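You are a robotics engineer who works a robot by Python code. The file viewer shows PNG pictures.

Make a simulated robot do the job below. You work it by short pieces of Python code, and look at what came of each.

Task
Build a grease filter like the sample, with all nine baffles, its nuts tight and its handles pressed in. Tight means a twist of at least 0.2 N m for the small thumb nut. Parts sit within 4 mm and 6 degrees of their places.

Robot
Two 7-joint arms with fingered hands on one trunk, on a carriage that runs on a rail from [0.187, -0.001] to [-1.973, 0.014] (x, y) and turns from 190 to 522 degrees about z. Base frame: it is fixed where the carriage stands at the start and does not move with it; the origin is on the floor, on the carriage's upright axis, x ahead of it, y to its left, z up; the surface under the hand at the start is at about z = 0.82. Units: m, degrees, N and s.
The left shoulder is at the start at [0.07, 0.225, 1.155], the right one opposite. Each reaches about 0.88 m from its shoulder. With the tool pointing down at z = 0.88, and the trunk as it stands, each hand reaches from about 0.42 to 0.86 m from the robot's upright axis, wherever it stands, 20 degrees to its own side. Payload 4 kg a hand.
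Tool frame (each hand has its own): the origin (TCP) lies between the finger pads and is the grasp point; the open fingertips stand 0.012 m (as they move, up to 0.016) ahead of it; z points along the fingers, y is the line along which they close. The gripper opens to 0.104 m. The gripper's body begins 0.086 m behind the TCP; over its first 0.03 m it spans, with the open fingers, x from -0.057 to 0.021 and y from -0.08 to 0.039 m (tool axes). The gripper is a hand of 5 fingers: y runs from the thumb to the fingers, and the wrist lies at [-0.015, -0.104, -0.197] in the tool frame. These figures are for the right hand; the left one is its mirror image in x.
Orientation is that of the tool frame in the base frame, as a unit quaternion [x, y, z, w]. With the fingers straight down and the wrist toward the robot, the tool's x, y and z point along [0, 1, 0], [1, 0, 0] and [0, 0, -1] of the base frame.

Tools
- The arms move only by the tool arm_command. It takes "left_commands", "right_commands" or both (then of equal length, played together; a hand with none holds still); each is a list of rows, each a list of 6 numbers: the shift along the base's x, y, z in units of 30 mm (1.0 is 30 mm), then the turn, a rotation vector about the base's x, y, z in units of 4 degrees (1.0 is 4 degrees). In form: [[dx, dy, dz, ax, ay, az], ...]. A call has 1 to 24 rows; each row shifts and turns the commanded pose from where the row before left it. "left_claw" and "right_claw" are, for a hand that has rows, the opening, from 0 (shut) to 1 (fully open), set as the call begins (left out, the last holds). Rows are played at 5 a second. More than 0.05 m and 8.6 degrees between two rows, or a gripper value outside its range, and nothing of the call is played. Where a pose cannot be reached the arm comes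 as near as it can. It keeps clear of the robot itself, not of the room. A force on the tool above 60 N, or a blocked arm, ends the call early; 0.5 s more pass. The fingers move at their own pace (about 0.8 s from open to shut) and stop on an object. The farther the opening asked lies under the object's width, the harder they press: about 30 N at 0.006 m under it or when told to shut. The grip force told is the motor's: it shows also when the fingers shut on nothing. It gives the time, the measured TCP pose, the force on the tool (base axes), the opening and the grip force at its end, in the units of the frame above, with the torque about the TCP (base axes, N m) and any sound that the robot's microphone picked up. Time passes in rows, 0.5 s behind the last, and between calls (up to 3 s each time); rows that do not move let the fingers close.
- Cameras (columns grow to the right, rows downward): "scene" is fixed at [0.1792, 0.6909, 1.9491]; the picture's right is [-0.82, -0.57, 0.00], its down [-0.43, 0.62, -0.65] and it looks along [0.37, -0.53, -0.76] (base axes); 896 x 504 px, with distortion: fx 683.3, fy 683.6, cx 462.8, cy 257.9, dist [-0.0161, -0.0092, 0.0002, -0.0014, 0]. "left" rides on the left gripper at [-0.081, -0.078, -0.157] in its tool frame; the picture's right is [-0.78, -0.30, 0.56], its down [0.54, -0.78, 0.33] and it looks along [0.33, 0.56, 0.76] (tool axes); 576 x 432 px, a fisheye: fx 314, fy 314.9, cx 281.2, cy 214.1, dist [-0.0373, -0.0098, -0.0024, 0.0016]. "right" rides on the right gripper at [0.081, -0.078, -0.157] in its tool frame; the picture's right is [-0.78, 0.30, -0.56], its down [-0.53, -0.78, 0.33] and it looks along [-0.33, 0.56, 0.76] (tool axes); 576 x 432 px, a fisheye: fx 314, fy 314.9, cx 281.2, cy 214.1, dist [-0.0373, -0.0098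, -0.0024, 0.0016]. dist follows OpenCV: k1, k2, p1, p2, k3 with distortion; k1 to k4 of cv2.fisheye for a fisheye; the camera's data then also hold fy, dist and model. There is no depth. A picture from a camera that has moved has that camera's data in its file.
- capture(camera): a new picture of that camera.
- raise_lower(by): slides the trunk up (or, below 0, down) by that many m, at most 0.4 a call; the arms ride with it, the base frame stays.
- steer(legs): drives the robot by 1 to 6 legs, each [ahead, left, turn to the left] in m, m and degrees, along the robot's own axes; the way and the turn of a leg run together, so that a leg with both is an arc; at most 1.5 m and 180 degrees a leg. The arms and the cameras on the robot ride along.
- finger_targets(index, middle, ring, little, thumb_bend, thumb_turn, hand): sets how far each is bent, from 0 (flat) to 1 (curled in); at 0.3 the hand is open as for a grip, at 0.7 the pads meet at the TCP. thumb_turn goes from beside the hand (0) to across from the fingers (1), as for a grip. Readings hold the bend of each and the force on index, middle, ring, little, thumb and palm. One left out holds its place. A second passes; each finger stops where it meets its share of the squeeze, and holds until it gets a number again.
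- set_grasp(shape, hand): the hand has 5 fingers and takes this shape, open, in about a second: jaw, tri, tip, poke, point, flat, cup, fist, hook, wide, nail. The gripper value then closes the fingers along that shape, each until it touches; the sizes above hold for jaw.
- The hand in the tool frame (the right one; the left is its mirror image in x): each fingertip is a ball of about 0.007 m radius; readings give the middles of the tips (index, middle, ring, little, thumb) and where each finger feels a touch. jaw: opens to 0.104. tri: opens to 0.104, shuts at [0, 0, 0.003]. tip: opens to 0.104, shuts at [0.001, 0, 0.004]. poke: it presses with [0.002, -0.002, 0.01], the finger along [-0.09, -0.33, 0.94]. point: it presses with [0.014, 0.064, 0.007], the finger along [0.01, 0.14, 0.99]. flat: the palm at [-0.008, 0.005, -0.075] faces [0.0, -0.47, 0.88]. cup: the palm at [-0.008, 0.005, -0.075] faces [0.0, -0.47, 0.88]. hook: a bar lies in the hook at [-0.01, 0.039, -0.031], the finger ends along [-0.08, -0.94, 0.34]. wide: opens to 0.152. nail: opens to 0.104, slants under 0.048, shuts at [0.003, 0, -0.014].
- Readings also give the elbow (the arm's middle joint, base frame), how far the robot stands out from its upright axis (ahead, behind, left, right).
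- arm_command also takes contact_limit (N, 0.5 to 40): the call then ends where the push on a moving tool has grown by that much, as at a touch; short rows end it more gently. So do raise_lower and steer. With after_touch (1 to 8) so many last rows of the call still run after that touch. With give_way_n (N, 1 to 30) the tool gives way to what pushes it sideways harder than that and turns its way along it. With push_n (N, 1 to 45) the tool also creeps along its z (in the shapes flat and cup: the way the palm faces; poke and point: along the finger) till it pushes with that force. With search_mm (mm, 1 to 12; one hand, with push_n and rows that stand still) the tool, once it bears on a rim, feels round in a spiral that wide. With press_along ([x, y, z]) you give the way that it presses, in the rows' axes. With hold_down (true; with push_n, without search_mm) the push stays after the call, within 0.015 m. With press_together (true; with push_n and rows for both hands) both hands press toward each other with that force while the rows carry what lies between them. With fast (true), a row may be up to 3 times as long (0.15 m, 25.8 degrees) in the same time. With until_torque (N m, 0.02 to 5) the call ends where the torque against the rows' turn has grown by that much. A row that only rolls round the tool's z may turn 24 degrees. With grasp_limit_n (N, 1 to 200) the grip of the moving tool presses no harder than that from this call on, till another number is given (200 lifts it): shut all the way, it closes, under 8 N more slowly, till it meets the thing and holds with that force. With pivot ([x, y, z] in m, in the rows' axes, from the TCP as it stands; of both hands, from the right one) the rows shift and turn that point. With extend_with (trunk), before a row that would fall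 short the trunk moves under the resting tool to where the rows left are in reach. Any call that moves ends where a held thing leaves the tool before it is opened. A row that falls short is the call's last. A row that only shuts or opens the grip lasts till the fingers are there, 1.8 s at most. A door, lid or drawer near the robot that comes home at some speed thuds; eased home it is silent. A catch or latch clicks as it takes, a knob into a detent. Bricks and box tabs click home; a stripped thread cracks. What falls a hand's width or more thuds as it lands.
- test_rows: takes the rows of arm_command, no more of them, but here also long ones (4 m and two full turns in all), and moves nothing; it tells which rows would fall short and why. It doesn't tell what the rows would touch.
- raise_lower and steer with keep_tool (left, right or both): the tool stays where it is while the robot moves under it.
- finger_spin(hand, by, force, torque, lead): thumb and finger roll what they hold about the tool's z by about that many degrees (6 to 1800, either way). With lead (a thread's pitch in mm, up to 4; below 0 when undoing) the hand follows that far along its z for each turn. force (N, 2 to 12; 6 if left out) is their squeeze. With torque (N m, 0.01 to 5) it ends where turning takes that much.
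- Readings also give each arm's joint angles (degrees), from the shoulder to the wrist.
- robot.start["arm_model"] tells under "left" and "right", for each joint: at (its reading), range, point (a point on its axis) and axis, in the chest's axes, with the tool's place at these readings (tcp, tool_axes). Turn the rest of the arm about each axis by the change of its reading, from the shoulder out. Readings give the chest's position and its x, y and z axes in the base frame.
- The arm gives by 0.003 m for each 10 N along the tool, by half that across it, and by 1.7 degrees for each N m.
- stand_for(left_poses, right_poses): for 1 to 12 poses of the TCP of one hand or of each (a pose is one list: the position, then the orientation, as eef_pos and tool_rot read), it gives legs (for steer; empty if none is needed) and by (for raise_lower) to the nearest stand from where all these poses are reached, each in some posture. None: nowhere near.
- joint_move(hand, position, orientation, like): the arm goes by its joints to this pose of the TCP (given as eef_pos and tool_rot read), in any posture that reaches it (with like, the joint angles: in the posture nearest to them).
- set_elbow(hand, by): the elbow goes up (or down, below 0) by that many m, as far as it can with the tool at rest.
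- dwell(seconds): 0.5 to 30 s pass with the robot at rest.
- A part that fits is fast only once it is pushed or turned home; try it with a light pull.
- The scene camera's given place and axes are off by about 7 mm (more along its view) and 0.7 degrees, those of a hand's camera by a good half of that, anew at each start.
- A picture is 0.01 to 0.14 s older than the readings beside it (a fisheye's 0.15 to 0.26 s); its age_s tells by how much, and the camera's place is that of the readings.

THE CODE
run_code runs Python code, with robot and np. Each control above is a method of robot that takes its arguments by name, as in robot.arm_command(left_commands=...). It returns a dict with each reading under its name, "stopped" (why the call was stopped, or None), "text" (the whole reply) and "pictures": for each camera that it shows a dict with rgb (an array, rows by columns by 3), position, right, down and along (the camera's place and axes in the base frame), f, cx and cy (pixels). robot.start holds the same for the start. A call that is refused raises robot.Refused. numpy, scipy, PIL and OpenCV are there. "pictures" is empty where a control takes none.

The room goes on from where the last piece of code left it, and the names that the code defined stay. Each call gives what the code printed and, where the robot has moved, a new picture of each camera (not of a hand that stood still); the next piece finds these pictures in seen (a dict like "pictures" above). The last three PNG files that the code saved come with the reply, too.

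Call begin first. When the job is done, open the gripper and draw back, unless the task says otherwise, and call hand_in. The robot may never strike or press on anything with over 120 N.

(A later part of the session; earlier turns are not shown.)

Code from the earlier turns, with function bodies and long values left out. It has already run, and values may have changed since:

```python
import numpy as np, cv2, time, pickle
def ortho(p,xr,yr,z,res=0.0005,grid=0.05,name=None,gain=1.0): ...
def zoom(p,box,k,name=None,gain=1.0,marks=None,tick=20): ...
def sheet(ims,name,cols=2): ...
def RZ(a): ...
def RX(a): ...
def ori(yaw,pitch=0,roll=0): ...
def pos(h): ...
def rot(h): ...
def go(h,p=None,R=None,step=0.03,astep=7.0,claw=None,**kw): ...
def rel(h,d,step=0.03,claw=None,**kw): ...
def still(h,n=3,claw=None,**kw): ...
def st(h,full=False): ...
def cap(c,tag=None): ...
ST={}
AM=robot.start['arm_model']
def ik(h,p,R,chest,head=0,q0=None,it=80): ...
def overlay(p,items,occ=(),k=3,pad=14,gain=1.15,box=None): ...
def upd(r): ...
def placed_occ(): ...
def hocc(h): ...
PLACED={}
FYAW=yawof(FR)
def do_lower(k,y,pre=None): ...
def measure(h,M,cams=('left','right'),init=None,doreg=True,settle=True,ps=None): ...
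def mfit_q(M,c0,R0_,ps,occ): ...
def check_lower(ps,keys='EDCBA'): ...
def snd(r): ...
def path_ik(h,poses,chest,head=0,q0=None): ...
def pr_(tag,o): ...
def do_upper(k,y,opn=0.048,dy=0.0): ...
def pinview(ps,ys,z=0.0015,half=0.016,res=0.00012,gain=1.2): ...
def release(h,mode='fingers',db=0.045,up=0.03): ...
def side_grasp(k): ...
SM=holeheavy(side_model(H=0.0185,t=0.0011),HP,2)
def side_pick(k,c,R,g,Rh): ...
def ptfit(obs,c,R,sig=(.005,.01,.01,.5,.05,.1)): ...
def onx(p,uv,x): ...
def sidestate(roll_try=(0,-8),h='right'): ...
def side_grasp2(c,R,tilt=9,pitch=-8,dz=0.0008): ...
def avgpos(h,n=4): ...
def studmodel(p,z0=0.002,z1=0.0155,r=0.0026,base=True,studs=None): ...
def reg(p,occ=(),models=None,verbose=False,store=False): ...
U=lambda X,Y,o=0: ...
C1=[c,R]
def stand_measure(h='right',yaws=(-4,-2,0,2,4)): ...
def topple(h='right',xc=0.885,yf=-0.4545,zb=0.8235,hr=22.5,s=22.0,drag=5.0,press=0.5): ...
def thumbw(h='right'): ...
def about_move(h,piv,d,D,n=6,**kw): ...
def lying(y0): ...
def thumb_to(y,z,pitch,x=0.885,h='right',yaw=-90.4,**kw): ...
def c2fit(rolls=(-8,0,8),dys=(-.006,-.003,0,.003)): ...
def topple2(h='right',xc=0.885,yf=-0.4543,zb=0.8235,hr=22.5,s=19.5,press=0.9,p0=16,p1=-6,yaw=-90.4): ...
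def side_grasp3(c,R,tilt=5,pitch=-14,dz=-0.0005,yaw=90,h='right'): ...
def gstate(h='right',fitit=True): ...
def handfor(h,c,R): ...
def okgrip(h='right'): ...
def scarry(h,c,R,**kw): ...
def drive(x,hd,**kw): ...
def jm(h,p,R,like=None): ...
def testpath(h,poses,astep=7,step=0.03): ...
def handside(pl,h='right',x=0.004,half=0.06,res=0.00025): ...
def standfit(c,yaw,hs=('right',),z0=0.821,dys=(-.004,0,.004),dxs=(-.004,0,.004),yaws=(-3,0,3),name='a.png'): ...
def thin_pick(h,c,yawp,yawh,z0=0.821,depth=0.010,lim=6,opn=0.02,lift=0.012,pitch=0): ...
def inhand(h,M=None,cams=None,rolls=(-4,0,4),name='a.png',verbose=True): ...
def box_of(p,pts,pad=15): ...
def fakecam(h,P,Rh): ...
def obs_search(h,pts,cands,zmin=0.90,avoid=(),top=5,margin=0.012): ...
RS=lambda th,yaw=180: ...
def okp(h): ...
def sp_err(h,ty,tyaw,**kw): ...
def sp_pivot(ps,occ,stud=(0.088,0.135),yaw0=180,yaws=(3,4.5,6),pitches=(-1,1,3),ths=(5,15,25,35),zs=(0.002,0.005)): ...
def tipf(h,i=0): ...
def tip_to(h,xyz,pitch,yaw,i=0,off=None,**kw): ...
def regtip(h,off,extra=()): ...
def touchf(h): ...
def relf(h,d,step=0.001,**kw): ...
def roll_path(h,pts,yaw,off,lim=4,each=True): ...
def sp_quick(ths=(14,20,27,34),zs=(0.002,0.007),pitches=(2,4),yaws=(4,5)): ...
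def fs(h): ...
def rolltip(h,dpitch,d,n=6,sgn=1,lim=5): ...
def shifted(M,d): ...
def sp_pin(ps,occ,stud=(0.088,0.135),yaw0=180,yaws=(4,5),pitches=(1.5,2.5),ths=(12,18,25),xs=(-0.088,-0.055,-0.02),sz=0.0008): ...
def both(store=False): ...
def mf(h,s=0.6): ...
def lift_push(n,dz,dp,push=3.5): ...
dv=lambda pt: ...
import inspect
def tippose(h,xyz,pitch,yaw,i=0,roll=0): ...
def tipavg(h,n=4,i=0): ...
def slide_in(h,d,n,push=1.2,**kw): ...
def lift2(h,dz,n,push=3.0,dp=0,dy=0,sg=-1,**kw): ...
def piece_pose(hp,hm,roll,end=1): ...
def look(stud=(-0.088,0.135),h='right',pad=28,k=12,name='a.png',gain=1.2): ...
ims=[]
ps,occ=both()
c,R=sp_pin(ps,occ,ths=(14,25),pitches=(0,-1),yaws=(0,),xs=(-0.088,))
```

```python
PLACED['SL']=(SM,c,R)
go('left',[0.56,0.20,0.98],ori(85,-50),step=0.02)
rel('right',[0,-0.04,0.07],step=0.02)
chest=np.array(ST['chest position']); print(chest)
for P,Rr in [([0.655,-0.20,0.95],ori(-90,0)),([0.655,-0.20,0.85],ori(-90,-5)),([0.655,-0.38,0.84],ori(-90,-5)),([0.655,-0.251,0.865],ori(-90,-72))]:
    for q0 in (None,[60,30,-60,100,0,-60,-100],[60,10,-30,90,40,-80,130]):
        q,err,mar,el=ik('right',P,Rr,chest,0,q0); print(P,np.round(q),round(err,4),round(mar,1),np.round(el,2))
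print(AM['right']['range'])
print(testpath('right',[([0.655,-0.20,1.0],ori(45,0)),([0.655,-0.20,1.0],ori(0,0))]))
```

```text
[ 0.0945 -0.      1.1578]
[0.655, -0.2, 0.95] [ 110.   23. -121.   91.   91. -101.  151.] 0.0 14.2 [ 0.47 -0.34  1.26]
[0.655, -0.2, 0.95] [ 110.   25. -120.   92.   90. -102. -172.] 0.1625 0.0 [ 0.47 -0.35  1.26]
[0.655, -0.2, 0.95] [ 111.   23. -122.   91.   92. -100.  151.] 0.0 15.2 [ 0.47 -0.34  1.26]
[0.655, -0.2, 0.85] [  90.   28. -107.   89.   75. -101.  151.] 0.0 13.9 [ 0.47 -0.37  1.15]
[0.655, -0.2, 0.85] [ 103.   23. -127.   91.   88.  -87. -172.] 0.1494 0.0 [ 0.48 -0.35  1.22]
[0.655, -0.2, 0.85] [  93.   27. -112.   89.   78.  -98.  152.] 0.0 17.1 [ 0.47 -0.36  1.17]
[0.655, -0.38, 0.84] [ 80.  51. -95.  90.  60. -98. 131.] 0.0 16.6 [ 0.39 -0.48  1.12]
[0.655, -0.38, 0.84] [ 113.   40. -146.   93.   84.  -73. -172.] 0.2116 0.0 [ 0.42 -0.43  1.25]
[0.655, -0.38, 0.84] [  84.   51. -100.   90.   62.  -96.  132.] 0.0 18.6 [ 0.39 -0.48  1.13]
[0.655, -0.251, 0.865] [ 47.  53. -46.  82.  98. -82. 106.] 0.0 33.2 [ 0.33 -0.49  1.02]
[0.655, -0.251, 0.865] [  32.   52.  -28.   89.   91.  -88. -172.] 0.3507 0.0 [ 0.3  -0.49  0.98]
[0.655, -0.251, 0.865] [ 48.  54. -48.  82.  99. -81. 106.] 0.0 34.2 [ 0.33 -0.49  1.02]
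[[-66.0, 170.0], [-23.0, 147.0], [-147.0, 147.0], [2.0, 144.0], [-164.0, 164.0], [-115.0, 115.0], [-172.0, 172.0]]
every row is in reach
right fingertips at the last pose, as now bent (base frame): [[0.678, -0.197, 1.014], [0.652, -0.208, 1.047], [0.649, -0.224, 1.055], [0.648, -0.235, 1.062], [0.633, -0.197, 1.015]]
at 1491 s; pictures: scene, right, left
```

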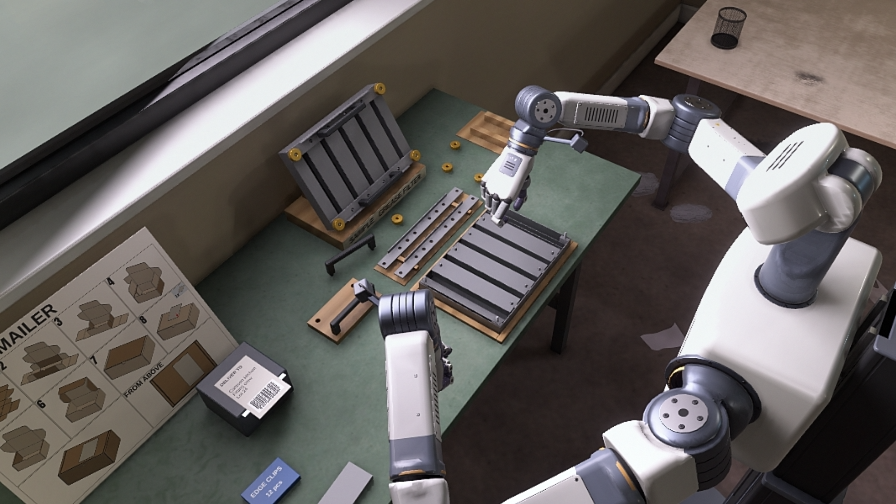

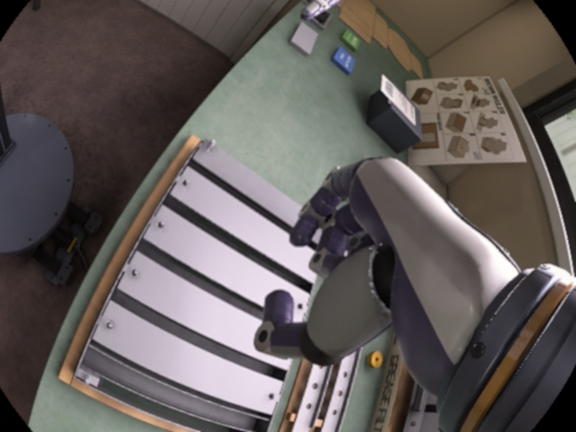

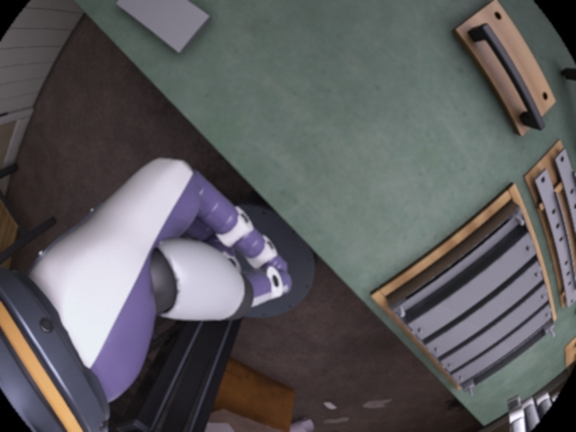

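```python
upd(robot.set_grasp(shape='tri',hand='right'))
still('right',4,claw=0.05/0.104,grasp_limit_n=200)
go('right',[0.66,-0.17,0.93],ori(90,0),step=0.02); still('right',2); pa=cap('right'); pa['occ']=[hocc('right')]
go('right',[0.66,-0.20,0.95],ori(0,0),step=0.02,astep=6); st('right',True)
go('right',[0.66,-0.20,0.93],ori(0,0),step=0.02); still('right',2); pb=cap('right'); pb['occ']=[hocc('right')]
print(testpath('right',[([0.655,-0.20,0.93],ori(-45,0)),([0.655,-0.20,0.93],ori(-90,-3))]))
```

```text
right pos [ 0.6598 -0.1997  0.9496] ypr [ 0.  -0.3  0.2] F [0.1, 0.5, -0.2] T [-0.01, 0.01, 0.01] w 0.0491 gf 0.0 ff [0.0, 0.0, 0.0, 0.1, 0.0, 0.1]
   j [72.5, 51.2, -69.8, 114.3, 51.1, -81.3, 59.8] elbow [0.3857, -0.4778, 1.0971] chest [0.0963, -0.0002, 1.1564] 
   tips [[0.0077, 0.0318, 0.0043], [-0.0088, 0.0323, 0.004], [-0.0251, -0.0081, -0.0545], [-0.0369, -0.0075, -0.0623], [-0.0001, -0.0331, 0.0031]] [0.51, 0.51, 0.95, 0.96, 0.52, 1.0]
every row is in reach
right fingertips at the last pose, as now bent (base frame): [[0.664, -0.233, 0.925], [0.647, -0.233, 0.925], [0.631, -0.197, 0.986], [0.619, -0.196, 0.993], [0.656, -0.168, 0.93]]
at 1500 s; pictures: scene, right
```

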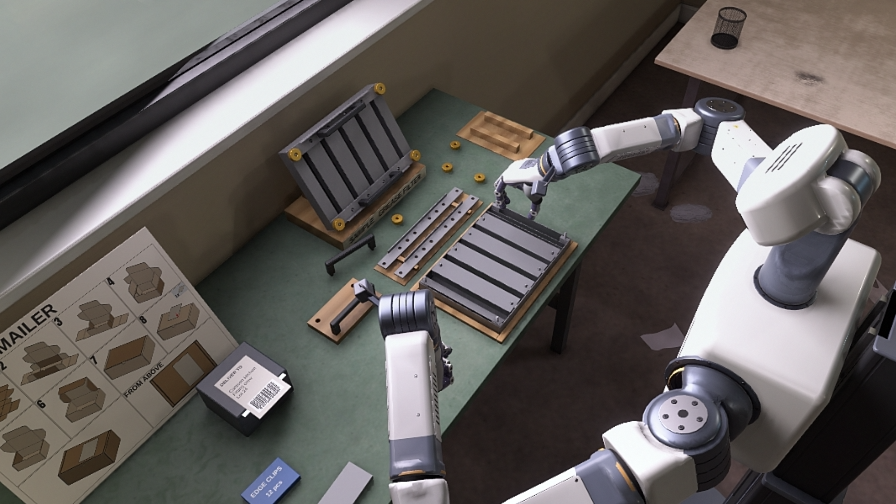

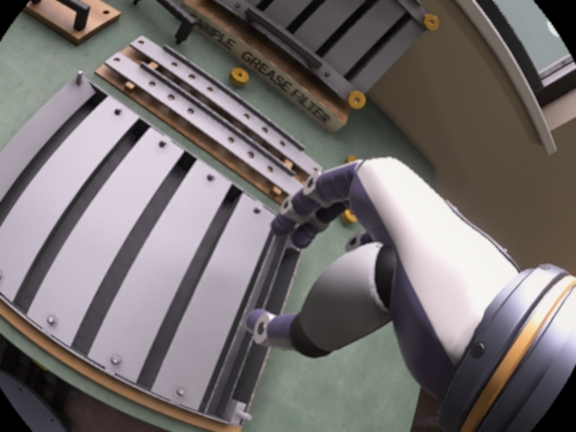

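```python
go('right',[0.655,-0.20,0.93],ori(-45,0),astep=6); still('right',2); pc=cap('right'); pc['occ']=[hocc('right')]
go('right',[0.655,-0.205,0.91],ori(-90,-3),astep=6); st('right',True); still('right',2); pd=cap('right'); pd['occ']=[hocc('right')]
print(C1)
sheet([ortho(p,(0.54,0.77),(-0.275,-0.12),0.851,res=0.00035,grid=None,gain=1.3) for p in (pa,pb,pc,pd)],'a.png',4)
```

```text
right pos [ 0.6573 -0.2055  0.9092] ypr [-90.   -2.9  -0.2] F [-1.3, -0.1, 0.4] T [-0.02, -0.03, 0.0] w 0.0491 gf 0.0 ff [0.0, 0.0, 0.0, 0.1, 0.1, 0.0]
   j [90.4, 29.9, -97.7, 90.9, 73.2, -112.2, 148.4] elbow [0.4683, -0.379, 1.1539] chest [0.0957, -0.001, 1.1531] 
   tips [[0.0077, 0.0318, 0.0043], [-0.0088, 0.0323, 0.004], [-0.0251, -0.0081, -0.0545], [-0.0369, -0.0075, -0.0623], [-0.0001, -0.0331, 0.0031]] [0.51, 0.51, 0.95, 0.96, 0.52, 1.0]
[array([ 0.65470263, -0.22382995,  0.84412542]), array([[ 9.99997559e-01,  2.08701989e-03,  7.26132557e-04],
       [-5.61171515e-04, -7.79824993e-02,  9.96954570e-01],
       [ 2.13728964e-03, -9.96952544e-01, -7.79811377e-02]])]
at 1506 s; pictures: scene, right, a.png
```

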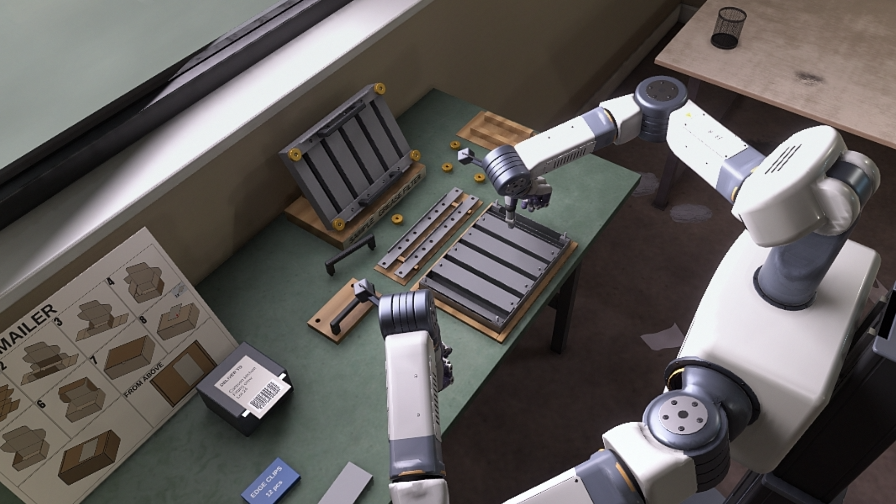

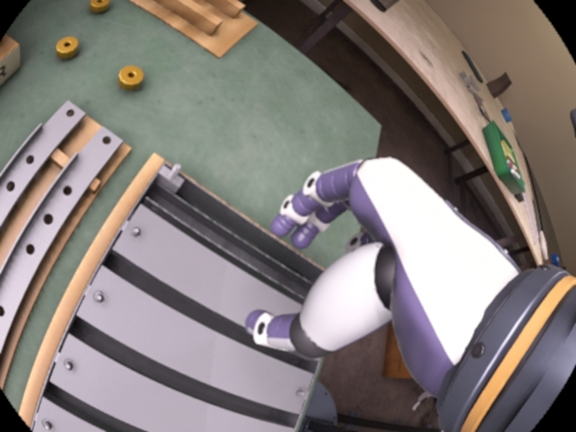

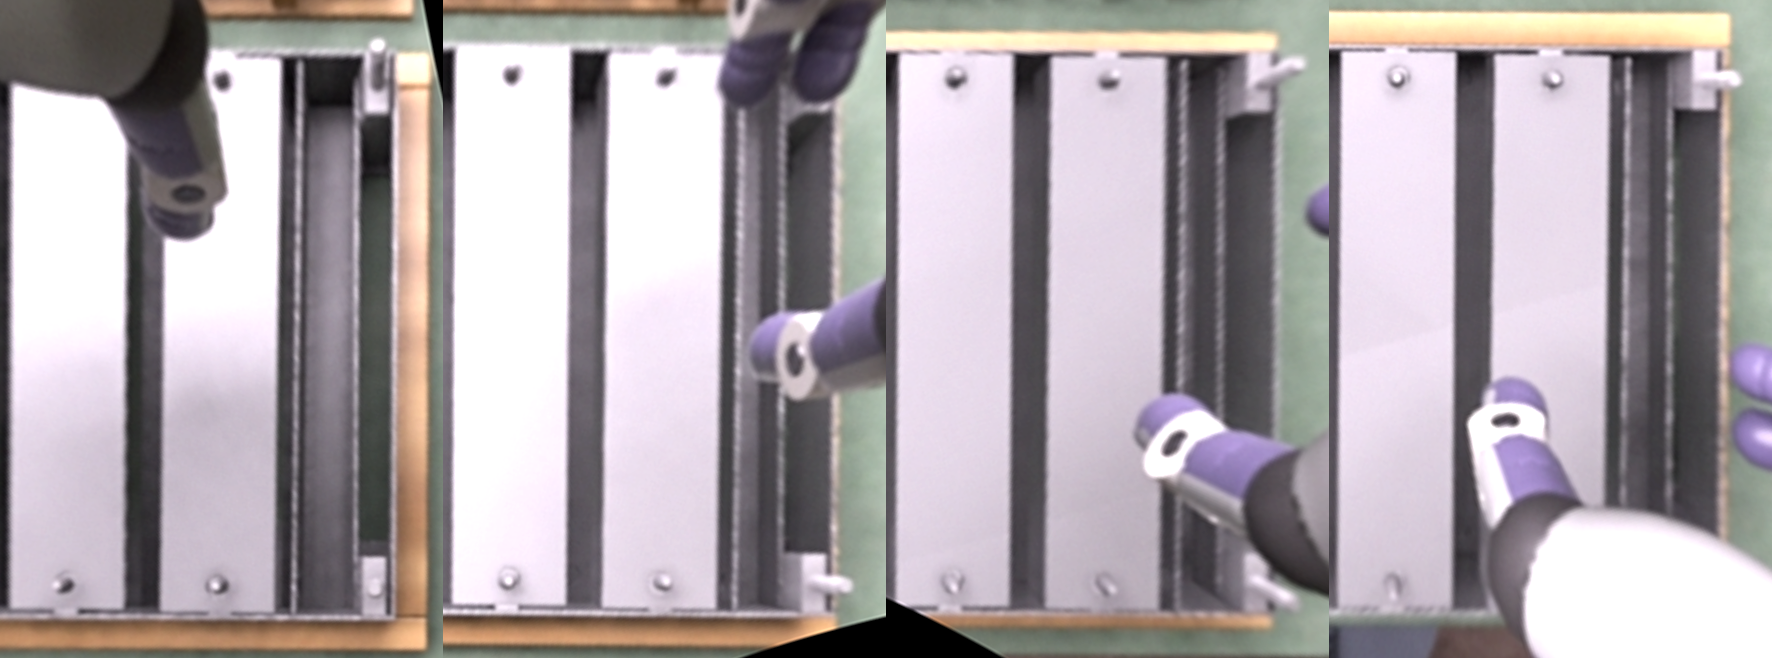

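```python
r=tip_to('right',[0,-54.3,25],-4,-90+FYAW,i=4,step=0.01); 
r=tip_to('right',[0,-54.3,12],-4,-90+FYAW,i=4,step=0.004,contact_limit=3); fs('right'); print(tipavg('right',4,4))
p=cap('right'); q=reg(p,[hocc('right')]+placed_occ(),verbose=True)
sheet([ortho(q,(0.62,0.77),(-0.275,-0.14),0.851,res=0.00025,grid=None,gain=1.3),zoom(p,(200,160,380,380),3,gain=1.3)],'a.png',2)
print('reg offset mm',np.round((q['position']-p['position'])*1e3,1))
```

```text
tip [   7.5 -118.6    8.1] thumb [  0.2 -53.9  13.5] F [-0.8, 1.3, 0.4] ff [0.0, 0.0, 0.0] [] 
[  0.27318318 -53.80068232  13.85903397]
  reg right [-0.5  0.2 -0.1] n72
reg offset mm [ 0.4 -0.2  0.1]
at 1510 s; pictures: scene, right, a.png
```

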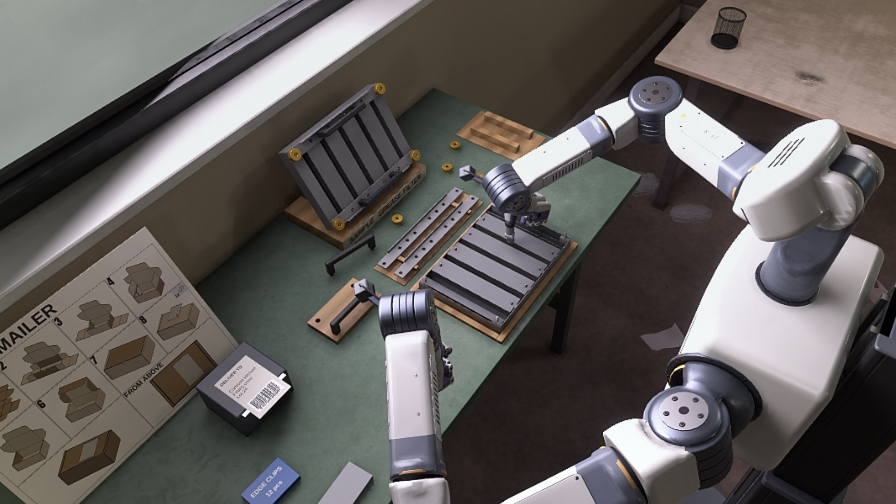

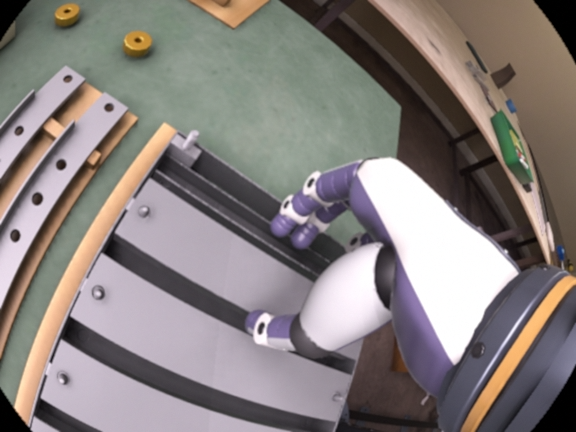

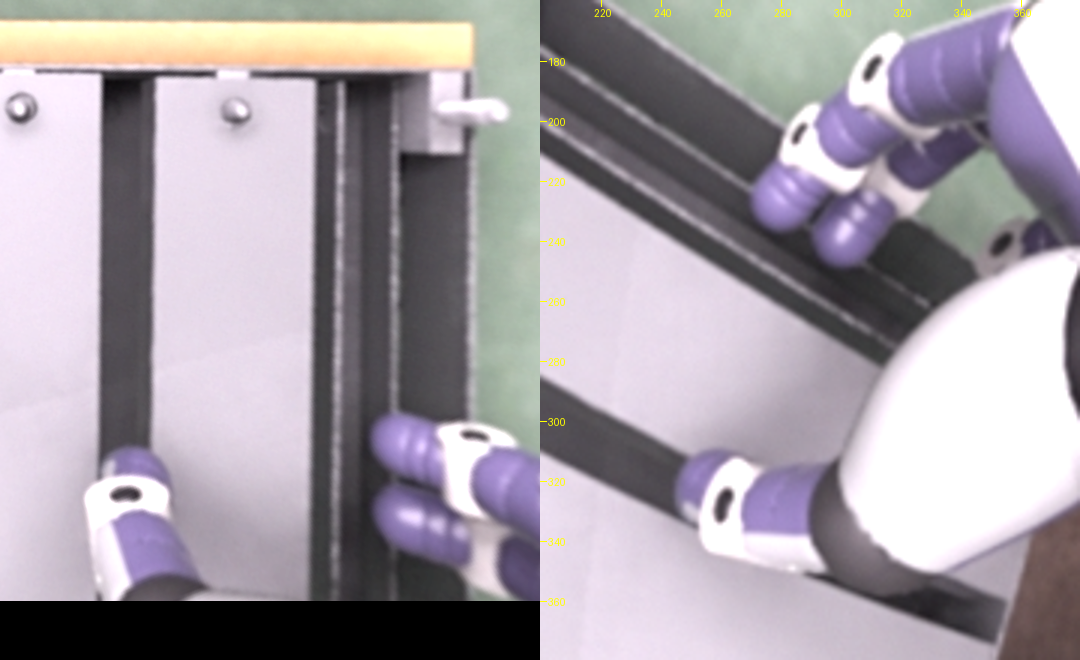

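```python
r=relf('right',[0,-0.6,-6],step=0.0015,contact_limit=3); fs('right')
for i in range(7):
    r=relf('right',[0,0,-1.5],step=0.00075); f=mf('right',0.5); fs('right'); print(np.round(f,1))
    if f[2]>3 or abs(f[1])>4: break
```

```text
tip [   6.8 -119.3    0.3] thumb [ -0.5 -54.6   5.7] F [-0.2, 1.2, 0.5] ff [0.1, 0.0, 0.1] [] 
  tip [   7.7 -119.2    0.2] thumb [  0.4 -54.5   5.6] F [0.3, 0.3, -0.2] ff [0.0, 0.0, 0.5] [(4, [0.6, -59.9, 0.1])] 
[-0.2 -0.3  0.5]
  tip [   6.7 -118.4   -1.4] thumb [ -0.6 -53.7   4. ] F [-0.7, 0.1, 1.3] ff [0.0, 0.0, 1.2] [(4, [1.1, -53.7, 0.5])] 
[-0.   0.1  0.7]
  tip [   7.8 -119.3   -3.2] thumb [  0.5 -54.5   2.2] F [0.5, 0.6, 0.6] ff [0.0, 0.0, 1.0] [(4, [2.5, -53.6, -1.1])] 
[ 0.  -0.5  0.6]
  tip [   6.9 -119.6   -5.4] thumb [ -0.5 -55.6  -0.1] F [-0.5, 0.2, 0.7] ff [0.2, 0.0, 0.8] [(4, [0.7, -56.2, -2.1])] 
[-0.2  0.1  0.6]
  tip [   6.7 -119.8   -6.5] thumb [ -0.7 -55.8  -1.2] F [1.0, 0.2, 0.6] ff [0.0, 0.0, 1.1] [(4, [-0.0, -53.0, -1.6])] 
[-0.  -0.4  0.8]
  tip [   6.2 -118.9   -7.5] thumb [ -0.  -54.6  -1.9] F [-0.3, 1.6, 2.1] ff [0.1, 1.6, 1.6] [(1, [-10.3, -126.9, -10.2]), (4, [-0.6, -53.4, -1.4])] 
[0.2 0.4 1.6]
  tip [   7.1 -118.6   -9.4] thumb [  0.9 -54.3  -3.9] F [0.7, 1.2, 4.4] ff [0.0, 3.2, 2.4] [(1, [-9.1, -126.0, -11.0]), (4, [0.4, -51.1, -1.5])] 
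[0.3 0.2 3.6]
at 1520 s; pictures: scene, right
```

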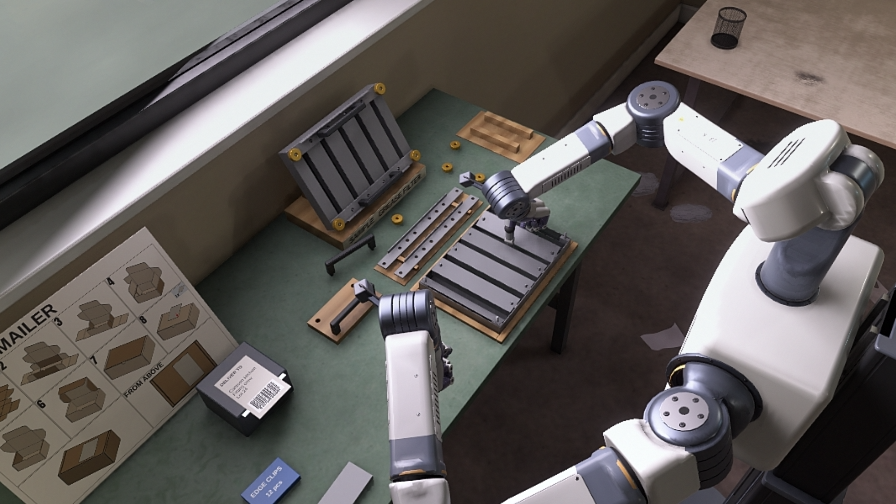

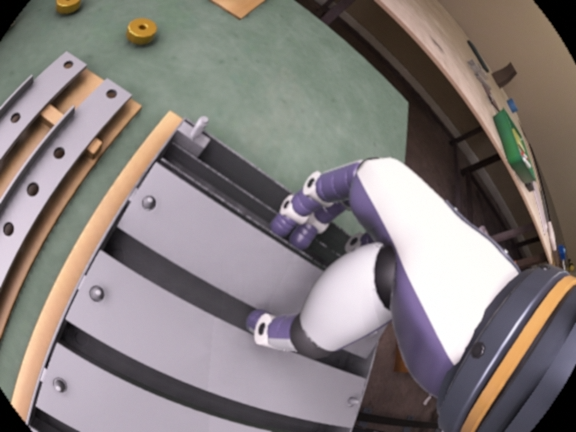

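```python
th=pos('right')+rot('right')@np.array(ST['right_fingertips'][4])
D=RZ(FYAW)@RX(-2)@RZ(FYAW).T
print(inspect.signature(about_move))
go('right',th+D@(pos('right')-th)+[0,0,0.0003],D@rot('right'),astep=0.7); fs('right'); st('right')
still('right',8,claw=0.02/0.104,grasp_limit_n=5); fs('right'); st('right',True); print(mf('right'))
```

```text
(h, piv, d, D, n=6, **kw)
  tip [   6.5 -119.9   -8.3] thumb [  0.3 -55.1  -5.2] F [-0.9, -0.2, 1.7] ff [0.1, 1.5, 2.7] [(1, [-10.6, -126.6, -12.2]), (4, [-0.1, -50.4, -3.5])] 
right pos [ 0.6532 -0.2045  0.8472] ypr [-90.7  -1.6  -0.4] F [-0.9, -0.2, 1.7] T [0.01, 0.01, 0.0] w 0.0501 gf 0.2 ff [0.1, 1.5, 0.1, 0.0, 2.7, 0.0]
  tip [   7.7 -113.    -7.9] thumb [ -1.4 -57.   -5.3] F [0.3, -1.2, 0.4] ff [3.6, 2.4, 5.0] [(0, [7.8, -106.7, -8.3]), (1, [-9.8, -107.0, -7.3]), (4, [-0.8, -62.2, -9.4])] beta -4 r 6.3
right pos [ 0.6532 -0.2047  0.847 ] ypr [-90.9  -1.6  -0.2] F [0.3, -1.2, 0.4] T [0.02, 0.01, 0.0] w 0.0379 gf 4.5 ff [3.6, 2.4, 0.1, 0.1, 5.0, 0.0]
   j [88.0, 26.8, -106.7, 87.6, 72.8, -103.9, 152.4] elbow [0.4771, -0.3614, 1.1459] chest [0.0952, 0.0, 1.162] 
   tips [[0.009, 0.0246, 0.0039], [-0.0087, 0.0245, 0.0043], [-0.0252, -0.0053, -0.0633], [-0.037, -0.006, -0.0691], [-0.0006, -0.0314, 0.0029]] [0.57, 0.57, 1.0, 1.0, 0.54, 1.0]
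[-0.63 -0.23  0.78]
at 1524 s; pictures: scene, right
```

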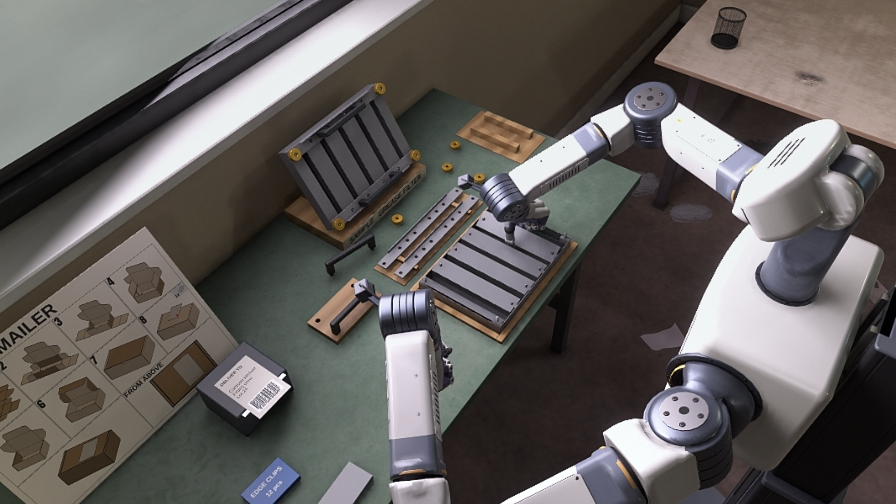

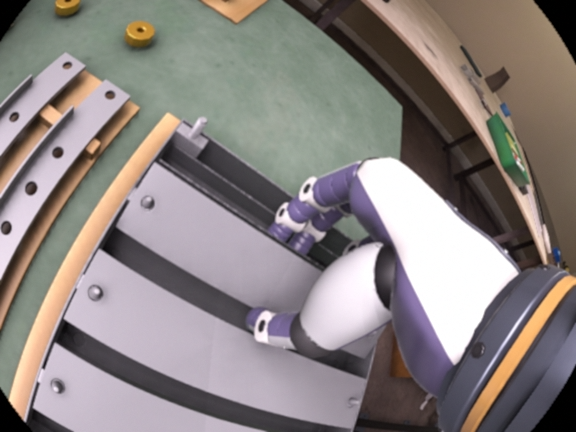

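```python
still('right',6,claw=0.02/0.104,grasp_limit_n=12); fs('right'); st('right',True); print(mf('right'))
p=cap('right'); q=reg(p,[hocc('right')]+placed_occ(),verbose=True)
sheet([ortho(q,(0.62,0.77),(-0.275,-0.14),0.851,res=0.00025,grid=None,gain=1.3),zoom(p,(130,100,330,320),3,gain=1.5)],'a.png',2)
```

```text
tip [   6.9 -111.9   -5.6] thumb [ -1.3 -62.4  -2.4] F [-0.6, -2.8, 3.7] ff [7.0, 5.3, 9.8] [(0, [7.0, -106.4, -4.9]), (1, [-10.7, -107.0, -4.1]), (4, [-0.6, -65.7, -8.0])] beta 7 r 5.5
right pos [ 0.6531 -0.206   0.8493] ypr [-90.8  -1.9  -0.1] F [-0.6, -2.8, 3.7] T [0.17, 0.01, 0.01] w 0.0358 gf 11.8 ff [7.0, 5.3, 0.0, 0.1, 9.8, 0.1]
   j [88.1, 27.0, -106.6, 87.6, 72.8, -103.8, 152.2] elbow [0.4767, -0.3662, 1.1477] chest [0.0948, -0.0003, 1.162] 
   tips [[0.0082, 0.0222, 0.0039], [-0.0091, 0.0217, 0.0025], [-0.0248, -0.0034, -0.0654], [-0.0366, -0.0053, -0.0714], [-0.0003, -0.0273, 0.0024]] [0.59, 0.59, 1.0, 1.0, 0.55, 1.0]
[-0.65 -2.51  3.02]
  reg right [-0.9 -0.1  0.3] n72
at 1526 s; pictures: scene, a.png
```

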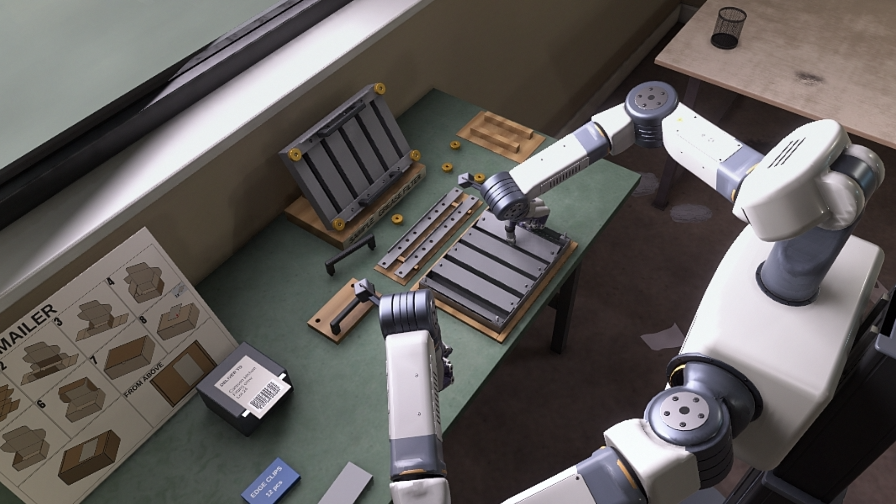

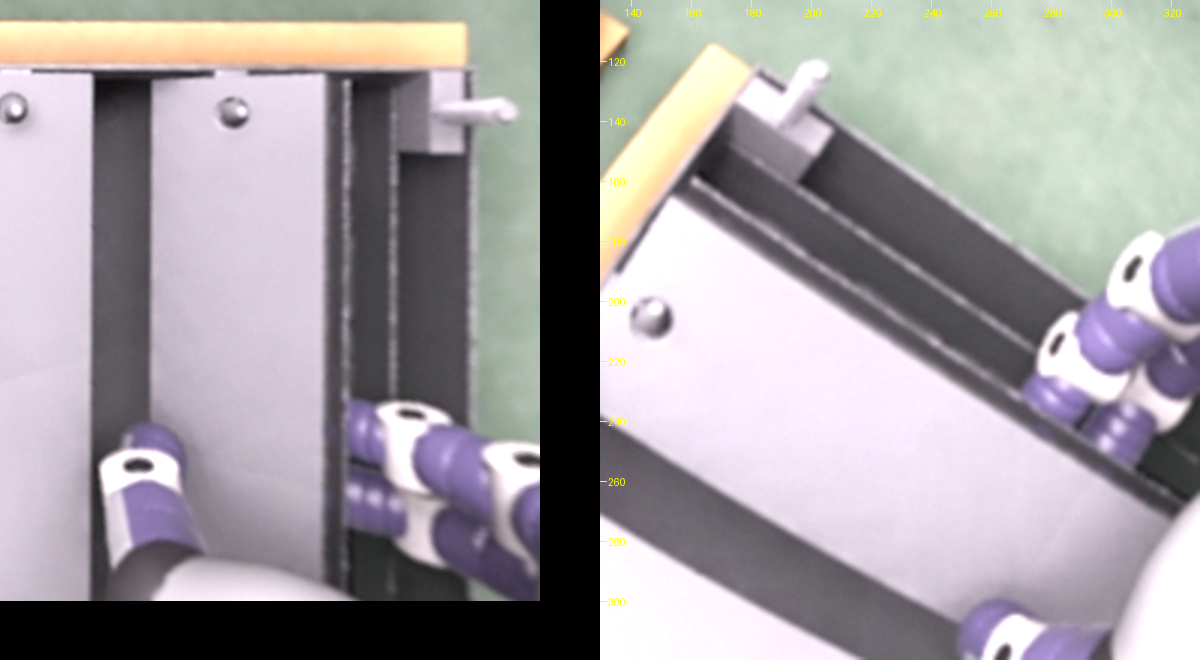

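```python
still('right',6,claw=0.046/0.104,grasp_limit_n=12); fs('right'); print(mf('right'))
relf('right',[0,1.5,0],step=0.0007); fs('right'); print(mf('right'))
def topv(h='right',name='a.png'):
    p=cap(h); q=reg(p,[hocc(h)]+placed_occ(),verbose=False)
    sheet([ortho(q,(0.62,0.77),(-0.275,-0.11),0.851,res=0.00025,grid=None,gain=1.3),zoom(p,(80,100,330,360),2.4,gain=1.5)],name,2)
topv()
```

```text
tip [   6.2 -115.    -3.3] thumb [  0.1 -56.8   0. ] F [0.0, -0.7, 0.0] ff [0.0, 0.0, 0.4] [(4, [-0.5, -60.8, -5.7])] 
[-0.19  0.24  0.42]
  tip [   6.9 -113.6   -5.8] thumb [  0.7 -56.8  -3.3] F [-0.3, 0.0, 0.8] ff [0.2, 0.1, 0.6] [(4, [0.8, -62.2, -7.5])] 
[-0.09  0.19  0.29]
at 1531 s; pictures: scene, right, a.png
```

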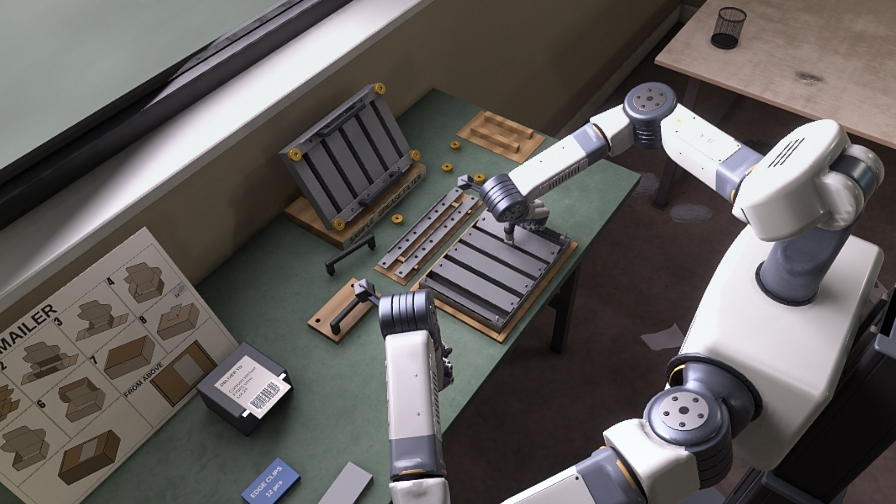

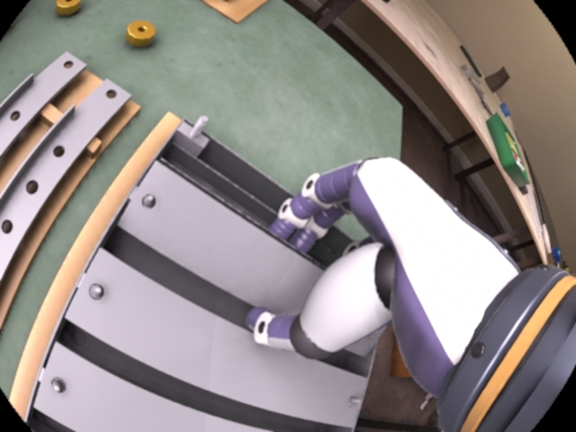

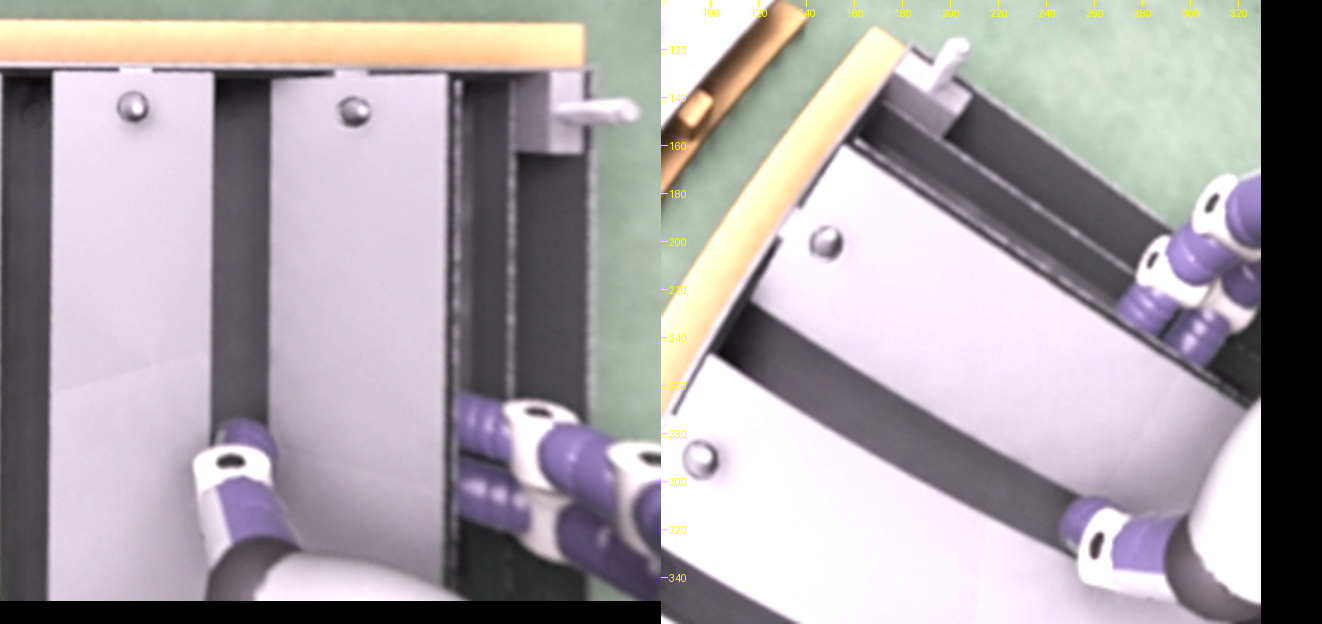

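```python
relf('right',[0,0,20],step=0.002); fs('right')
still('right',6,claw=0.006/0.104,grasp_limit_n=7); st('right',True)
r=tip_to('right',[0,-98,22],0,-90+FYAW,i=4,step=0.008); fs('right')
topv()
```

```text
tip [   6.1 -116.3   13.2] thumb [ -1.4 -55.2  17.4] F [0.5, -0.5, 0.4] ff [0.0, 0.1, 0.0] [] 
right pos [ 0.653  -0.2023  0.8678] ypr [-90.8  -1.6  -0.2] F [0.0, 0.6, 0.9] T [-0.02, 0.01, 0.01] w 0.0067 gf 0.1 ff [0.1, 0.0, 0.0, 0.1, 0.0, 0.0]
   j [89.4, 27.2, -105.4, 88.6, 73.7, -105.9, 152.1] elbow [0.4756, -0.3661, 1.156] chest [0.0953, 0.0, 1.162] 
   tips [[0.0078, 0.0103, 0.004], [-0.0086, 0.0103, 0.0031], [-0.0252, -0.0065, -0.0548], [-0.0371, -0.0087, -0.0624], [-0.0001, -0.0114, 0.0032]] [0.68, 0.68, 0.95, 0.96, 0.68, 1.0]
  tip [   9.1 -120.2   21.7] thumb [  1.4 -98.4  22.6] F [-0.9, -0.3, 0.0] ff [0.0, 0.0, 0.0] []
at 1537 s; pictures: scene, right, a.png
```

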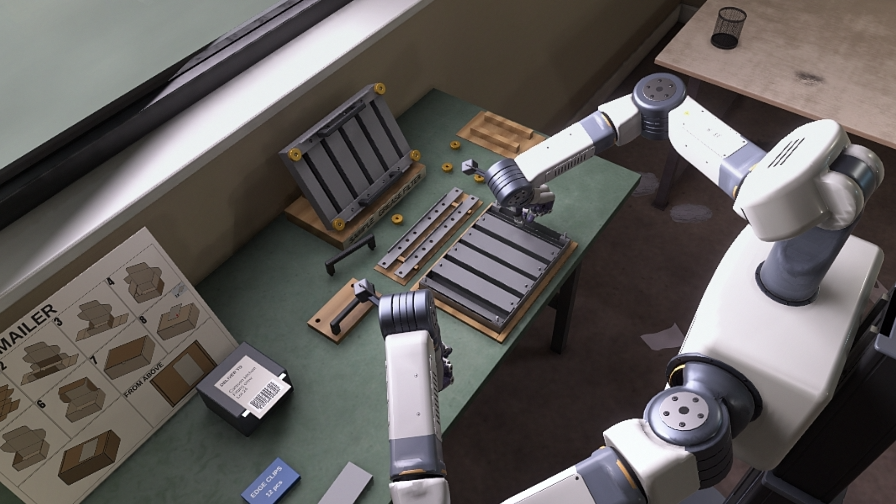

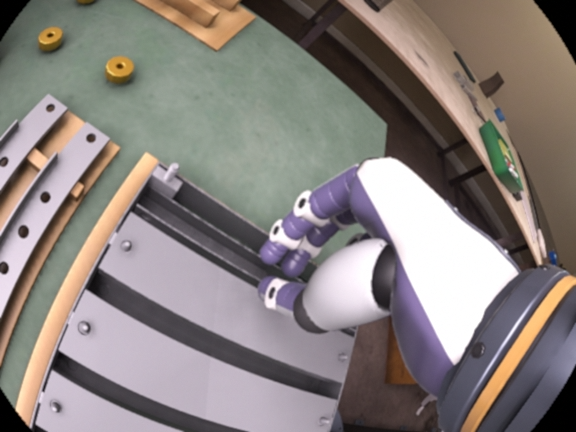

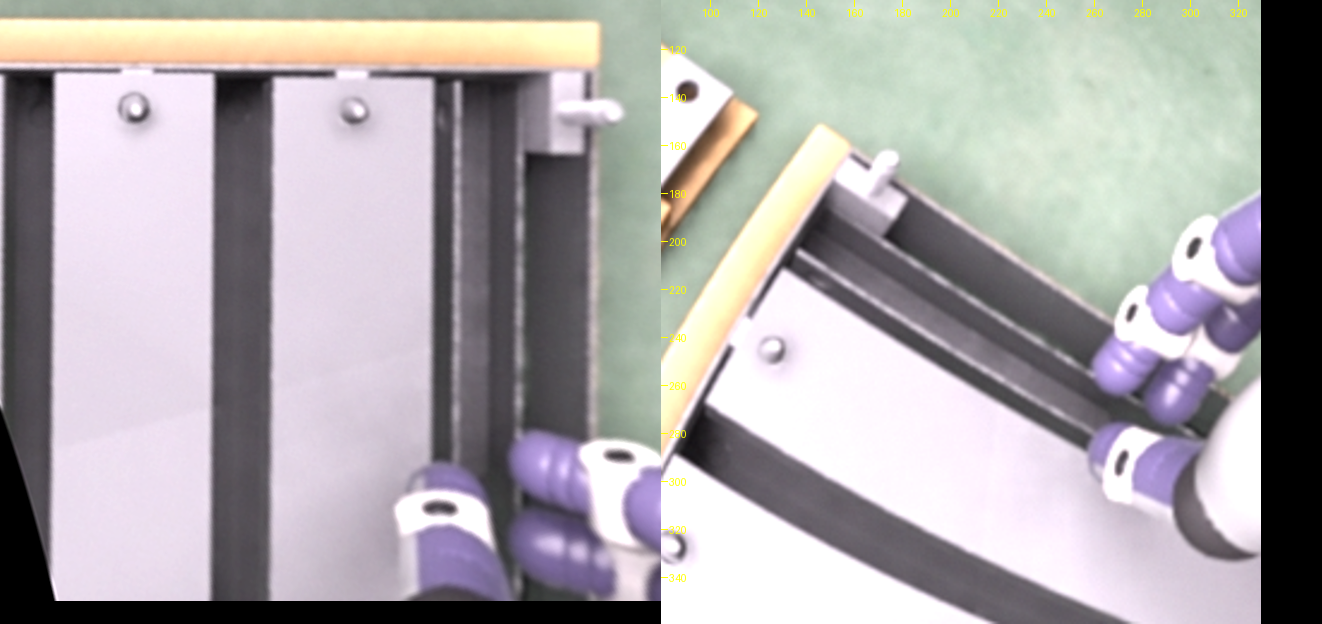

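```python
upd(robot.set_grasp(shape='tip',hand='right'))
still('right',6,claw=0.007/0.104,grasp_limit_n=7); st('right',True)
r=tip_to('right',[-1,-99.5,15],0,-90+FYAW,i=4,step=0.004); print(tipavg('right',4,4))
p=cap('right'); q=reg(p,[hocc('right')]+placed_occ(),verbose=True)
for i in range(8):
    r=relf('right',[0,0,-1.6],step=0.0008); f=mf('right',0.5); fs('right'); print(np.round(f,1))
    if f[2]>1.5 or abs(f[1])>3: break
topv()
```

```text
right pos [ 0.6555 -0.226   0.8759] ypr [-90.9  -0.1  -0. ] F [-0.1, 0.0, 0.0] T [0.0, 0.02, -0.03] w 0.0088 gf 0.0 ff [0.1, 0.0, 0.1, 0.1, 0.0, 0.0]
   j [90.4, 29.6, -105.9, 89.6, 72.5, -106.7, 150.4] elbow [0.4702, -0.3772, 1.1587] chest [0.0953, 0.0, 1.162] 
   tips [[0.0013, 0.0112, 0.0041], [-0.0091, -0.0037, -0.047], [-0.0252, -0.007, -0.0561], [-0.036, -0.0082, -0.0622], [-0.0003, -0.0115, 0.0025]] [0.67, 0.93, 0.95, 0.96, 0.67, 1.0]
[ -1.58740858 -99.21031105  13.68239966]
  reg right [-0.1  0.3 -0. ] n72
  tip [   0.8 -122.1   11.5] thumb [ -0.6 -99.4  13.2] F [0.7, 0.8, 0.2] ff [0.1, 0.0, 0.0] [] 
[ 0.  -0.   0.4]
  tip [   0.9 -122.6   10.2] thumb [ -0.5 -99.9  11.9] F [0.2, 0.7, 0.8] ff [0.0, 0.0, 0.0] [] 
[ 0.3 -0.2 -0. ]
  tip [   0.8 -122.6    8.6] thumb [ -0.6 -99.9  10.3] F [-1.3, 0.6, 1.0] ff [0.0, 0.0, 0.6] [(4, [2.9, -96.2, 1.0])] 
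[-0.3 -0.4  0.4]
  tip [ 1.00e-01 -1.22e+02  7.20e+00] thumb [  -0.9 -100.1    8.3] F [0.5, -0.6, 1.0] ff [0.1, 0.1, 0.5] [(4, [2.1, -96.6, -1.2])] 
[-0.6 -0.1  0.1]
  tip [   1.2 -121.8    4.7] thumb [  0.  -97.9   5.9] F [0.7, 0.6, -0.2] ff [0.1, 0.0, 0.6] [(4, [3.0, -94.5, -3.5])] 
[-0.1  0.1  0.6]
  tip [ 1.000e-01 -1.215e+02  3.500e+00] thumb [ -1.5 -99.2   3.6] F [0.9, 0.0, 1.8] ff [0.1, 0.1, 1.0] [(4, [2.3, -97.8, -4.2])] 
[ 0.2 -0.3  1.1]
  tip [   0.  -122.1    3.2] thumb [ -1.6 -99.8   3.3] F [0.2, -0.6, 2.1] ff [0.0, 0.0, 2.6] [(4, [2.5, -97.7, -4.5])] 
[-0.1 -0.2  2.6]
at 1551 s; pictures: scene, right, a.png
```

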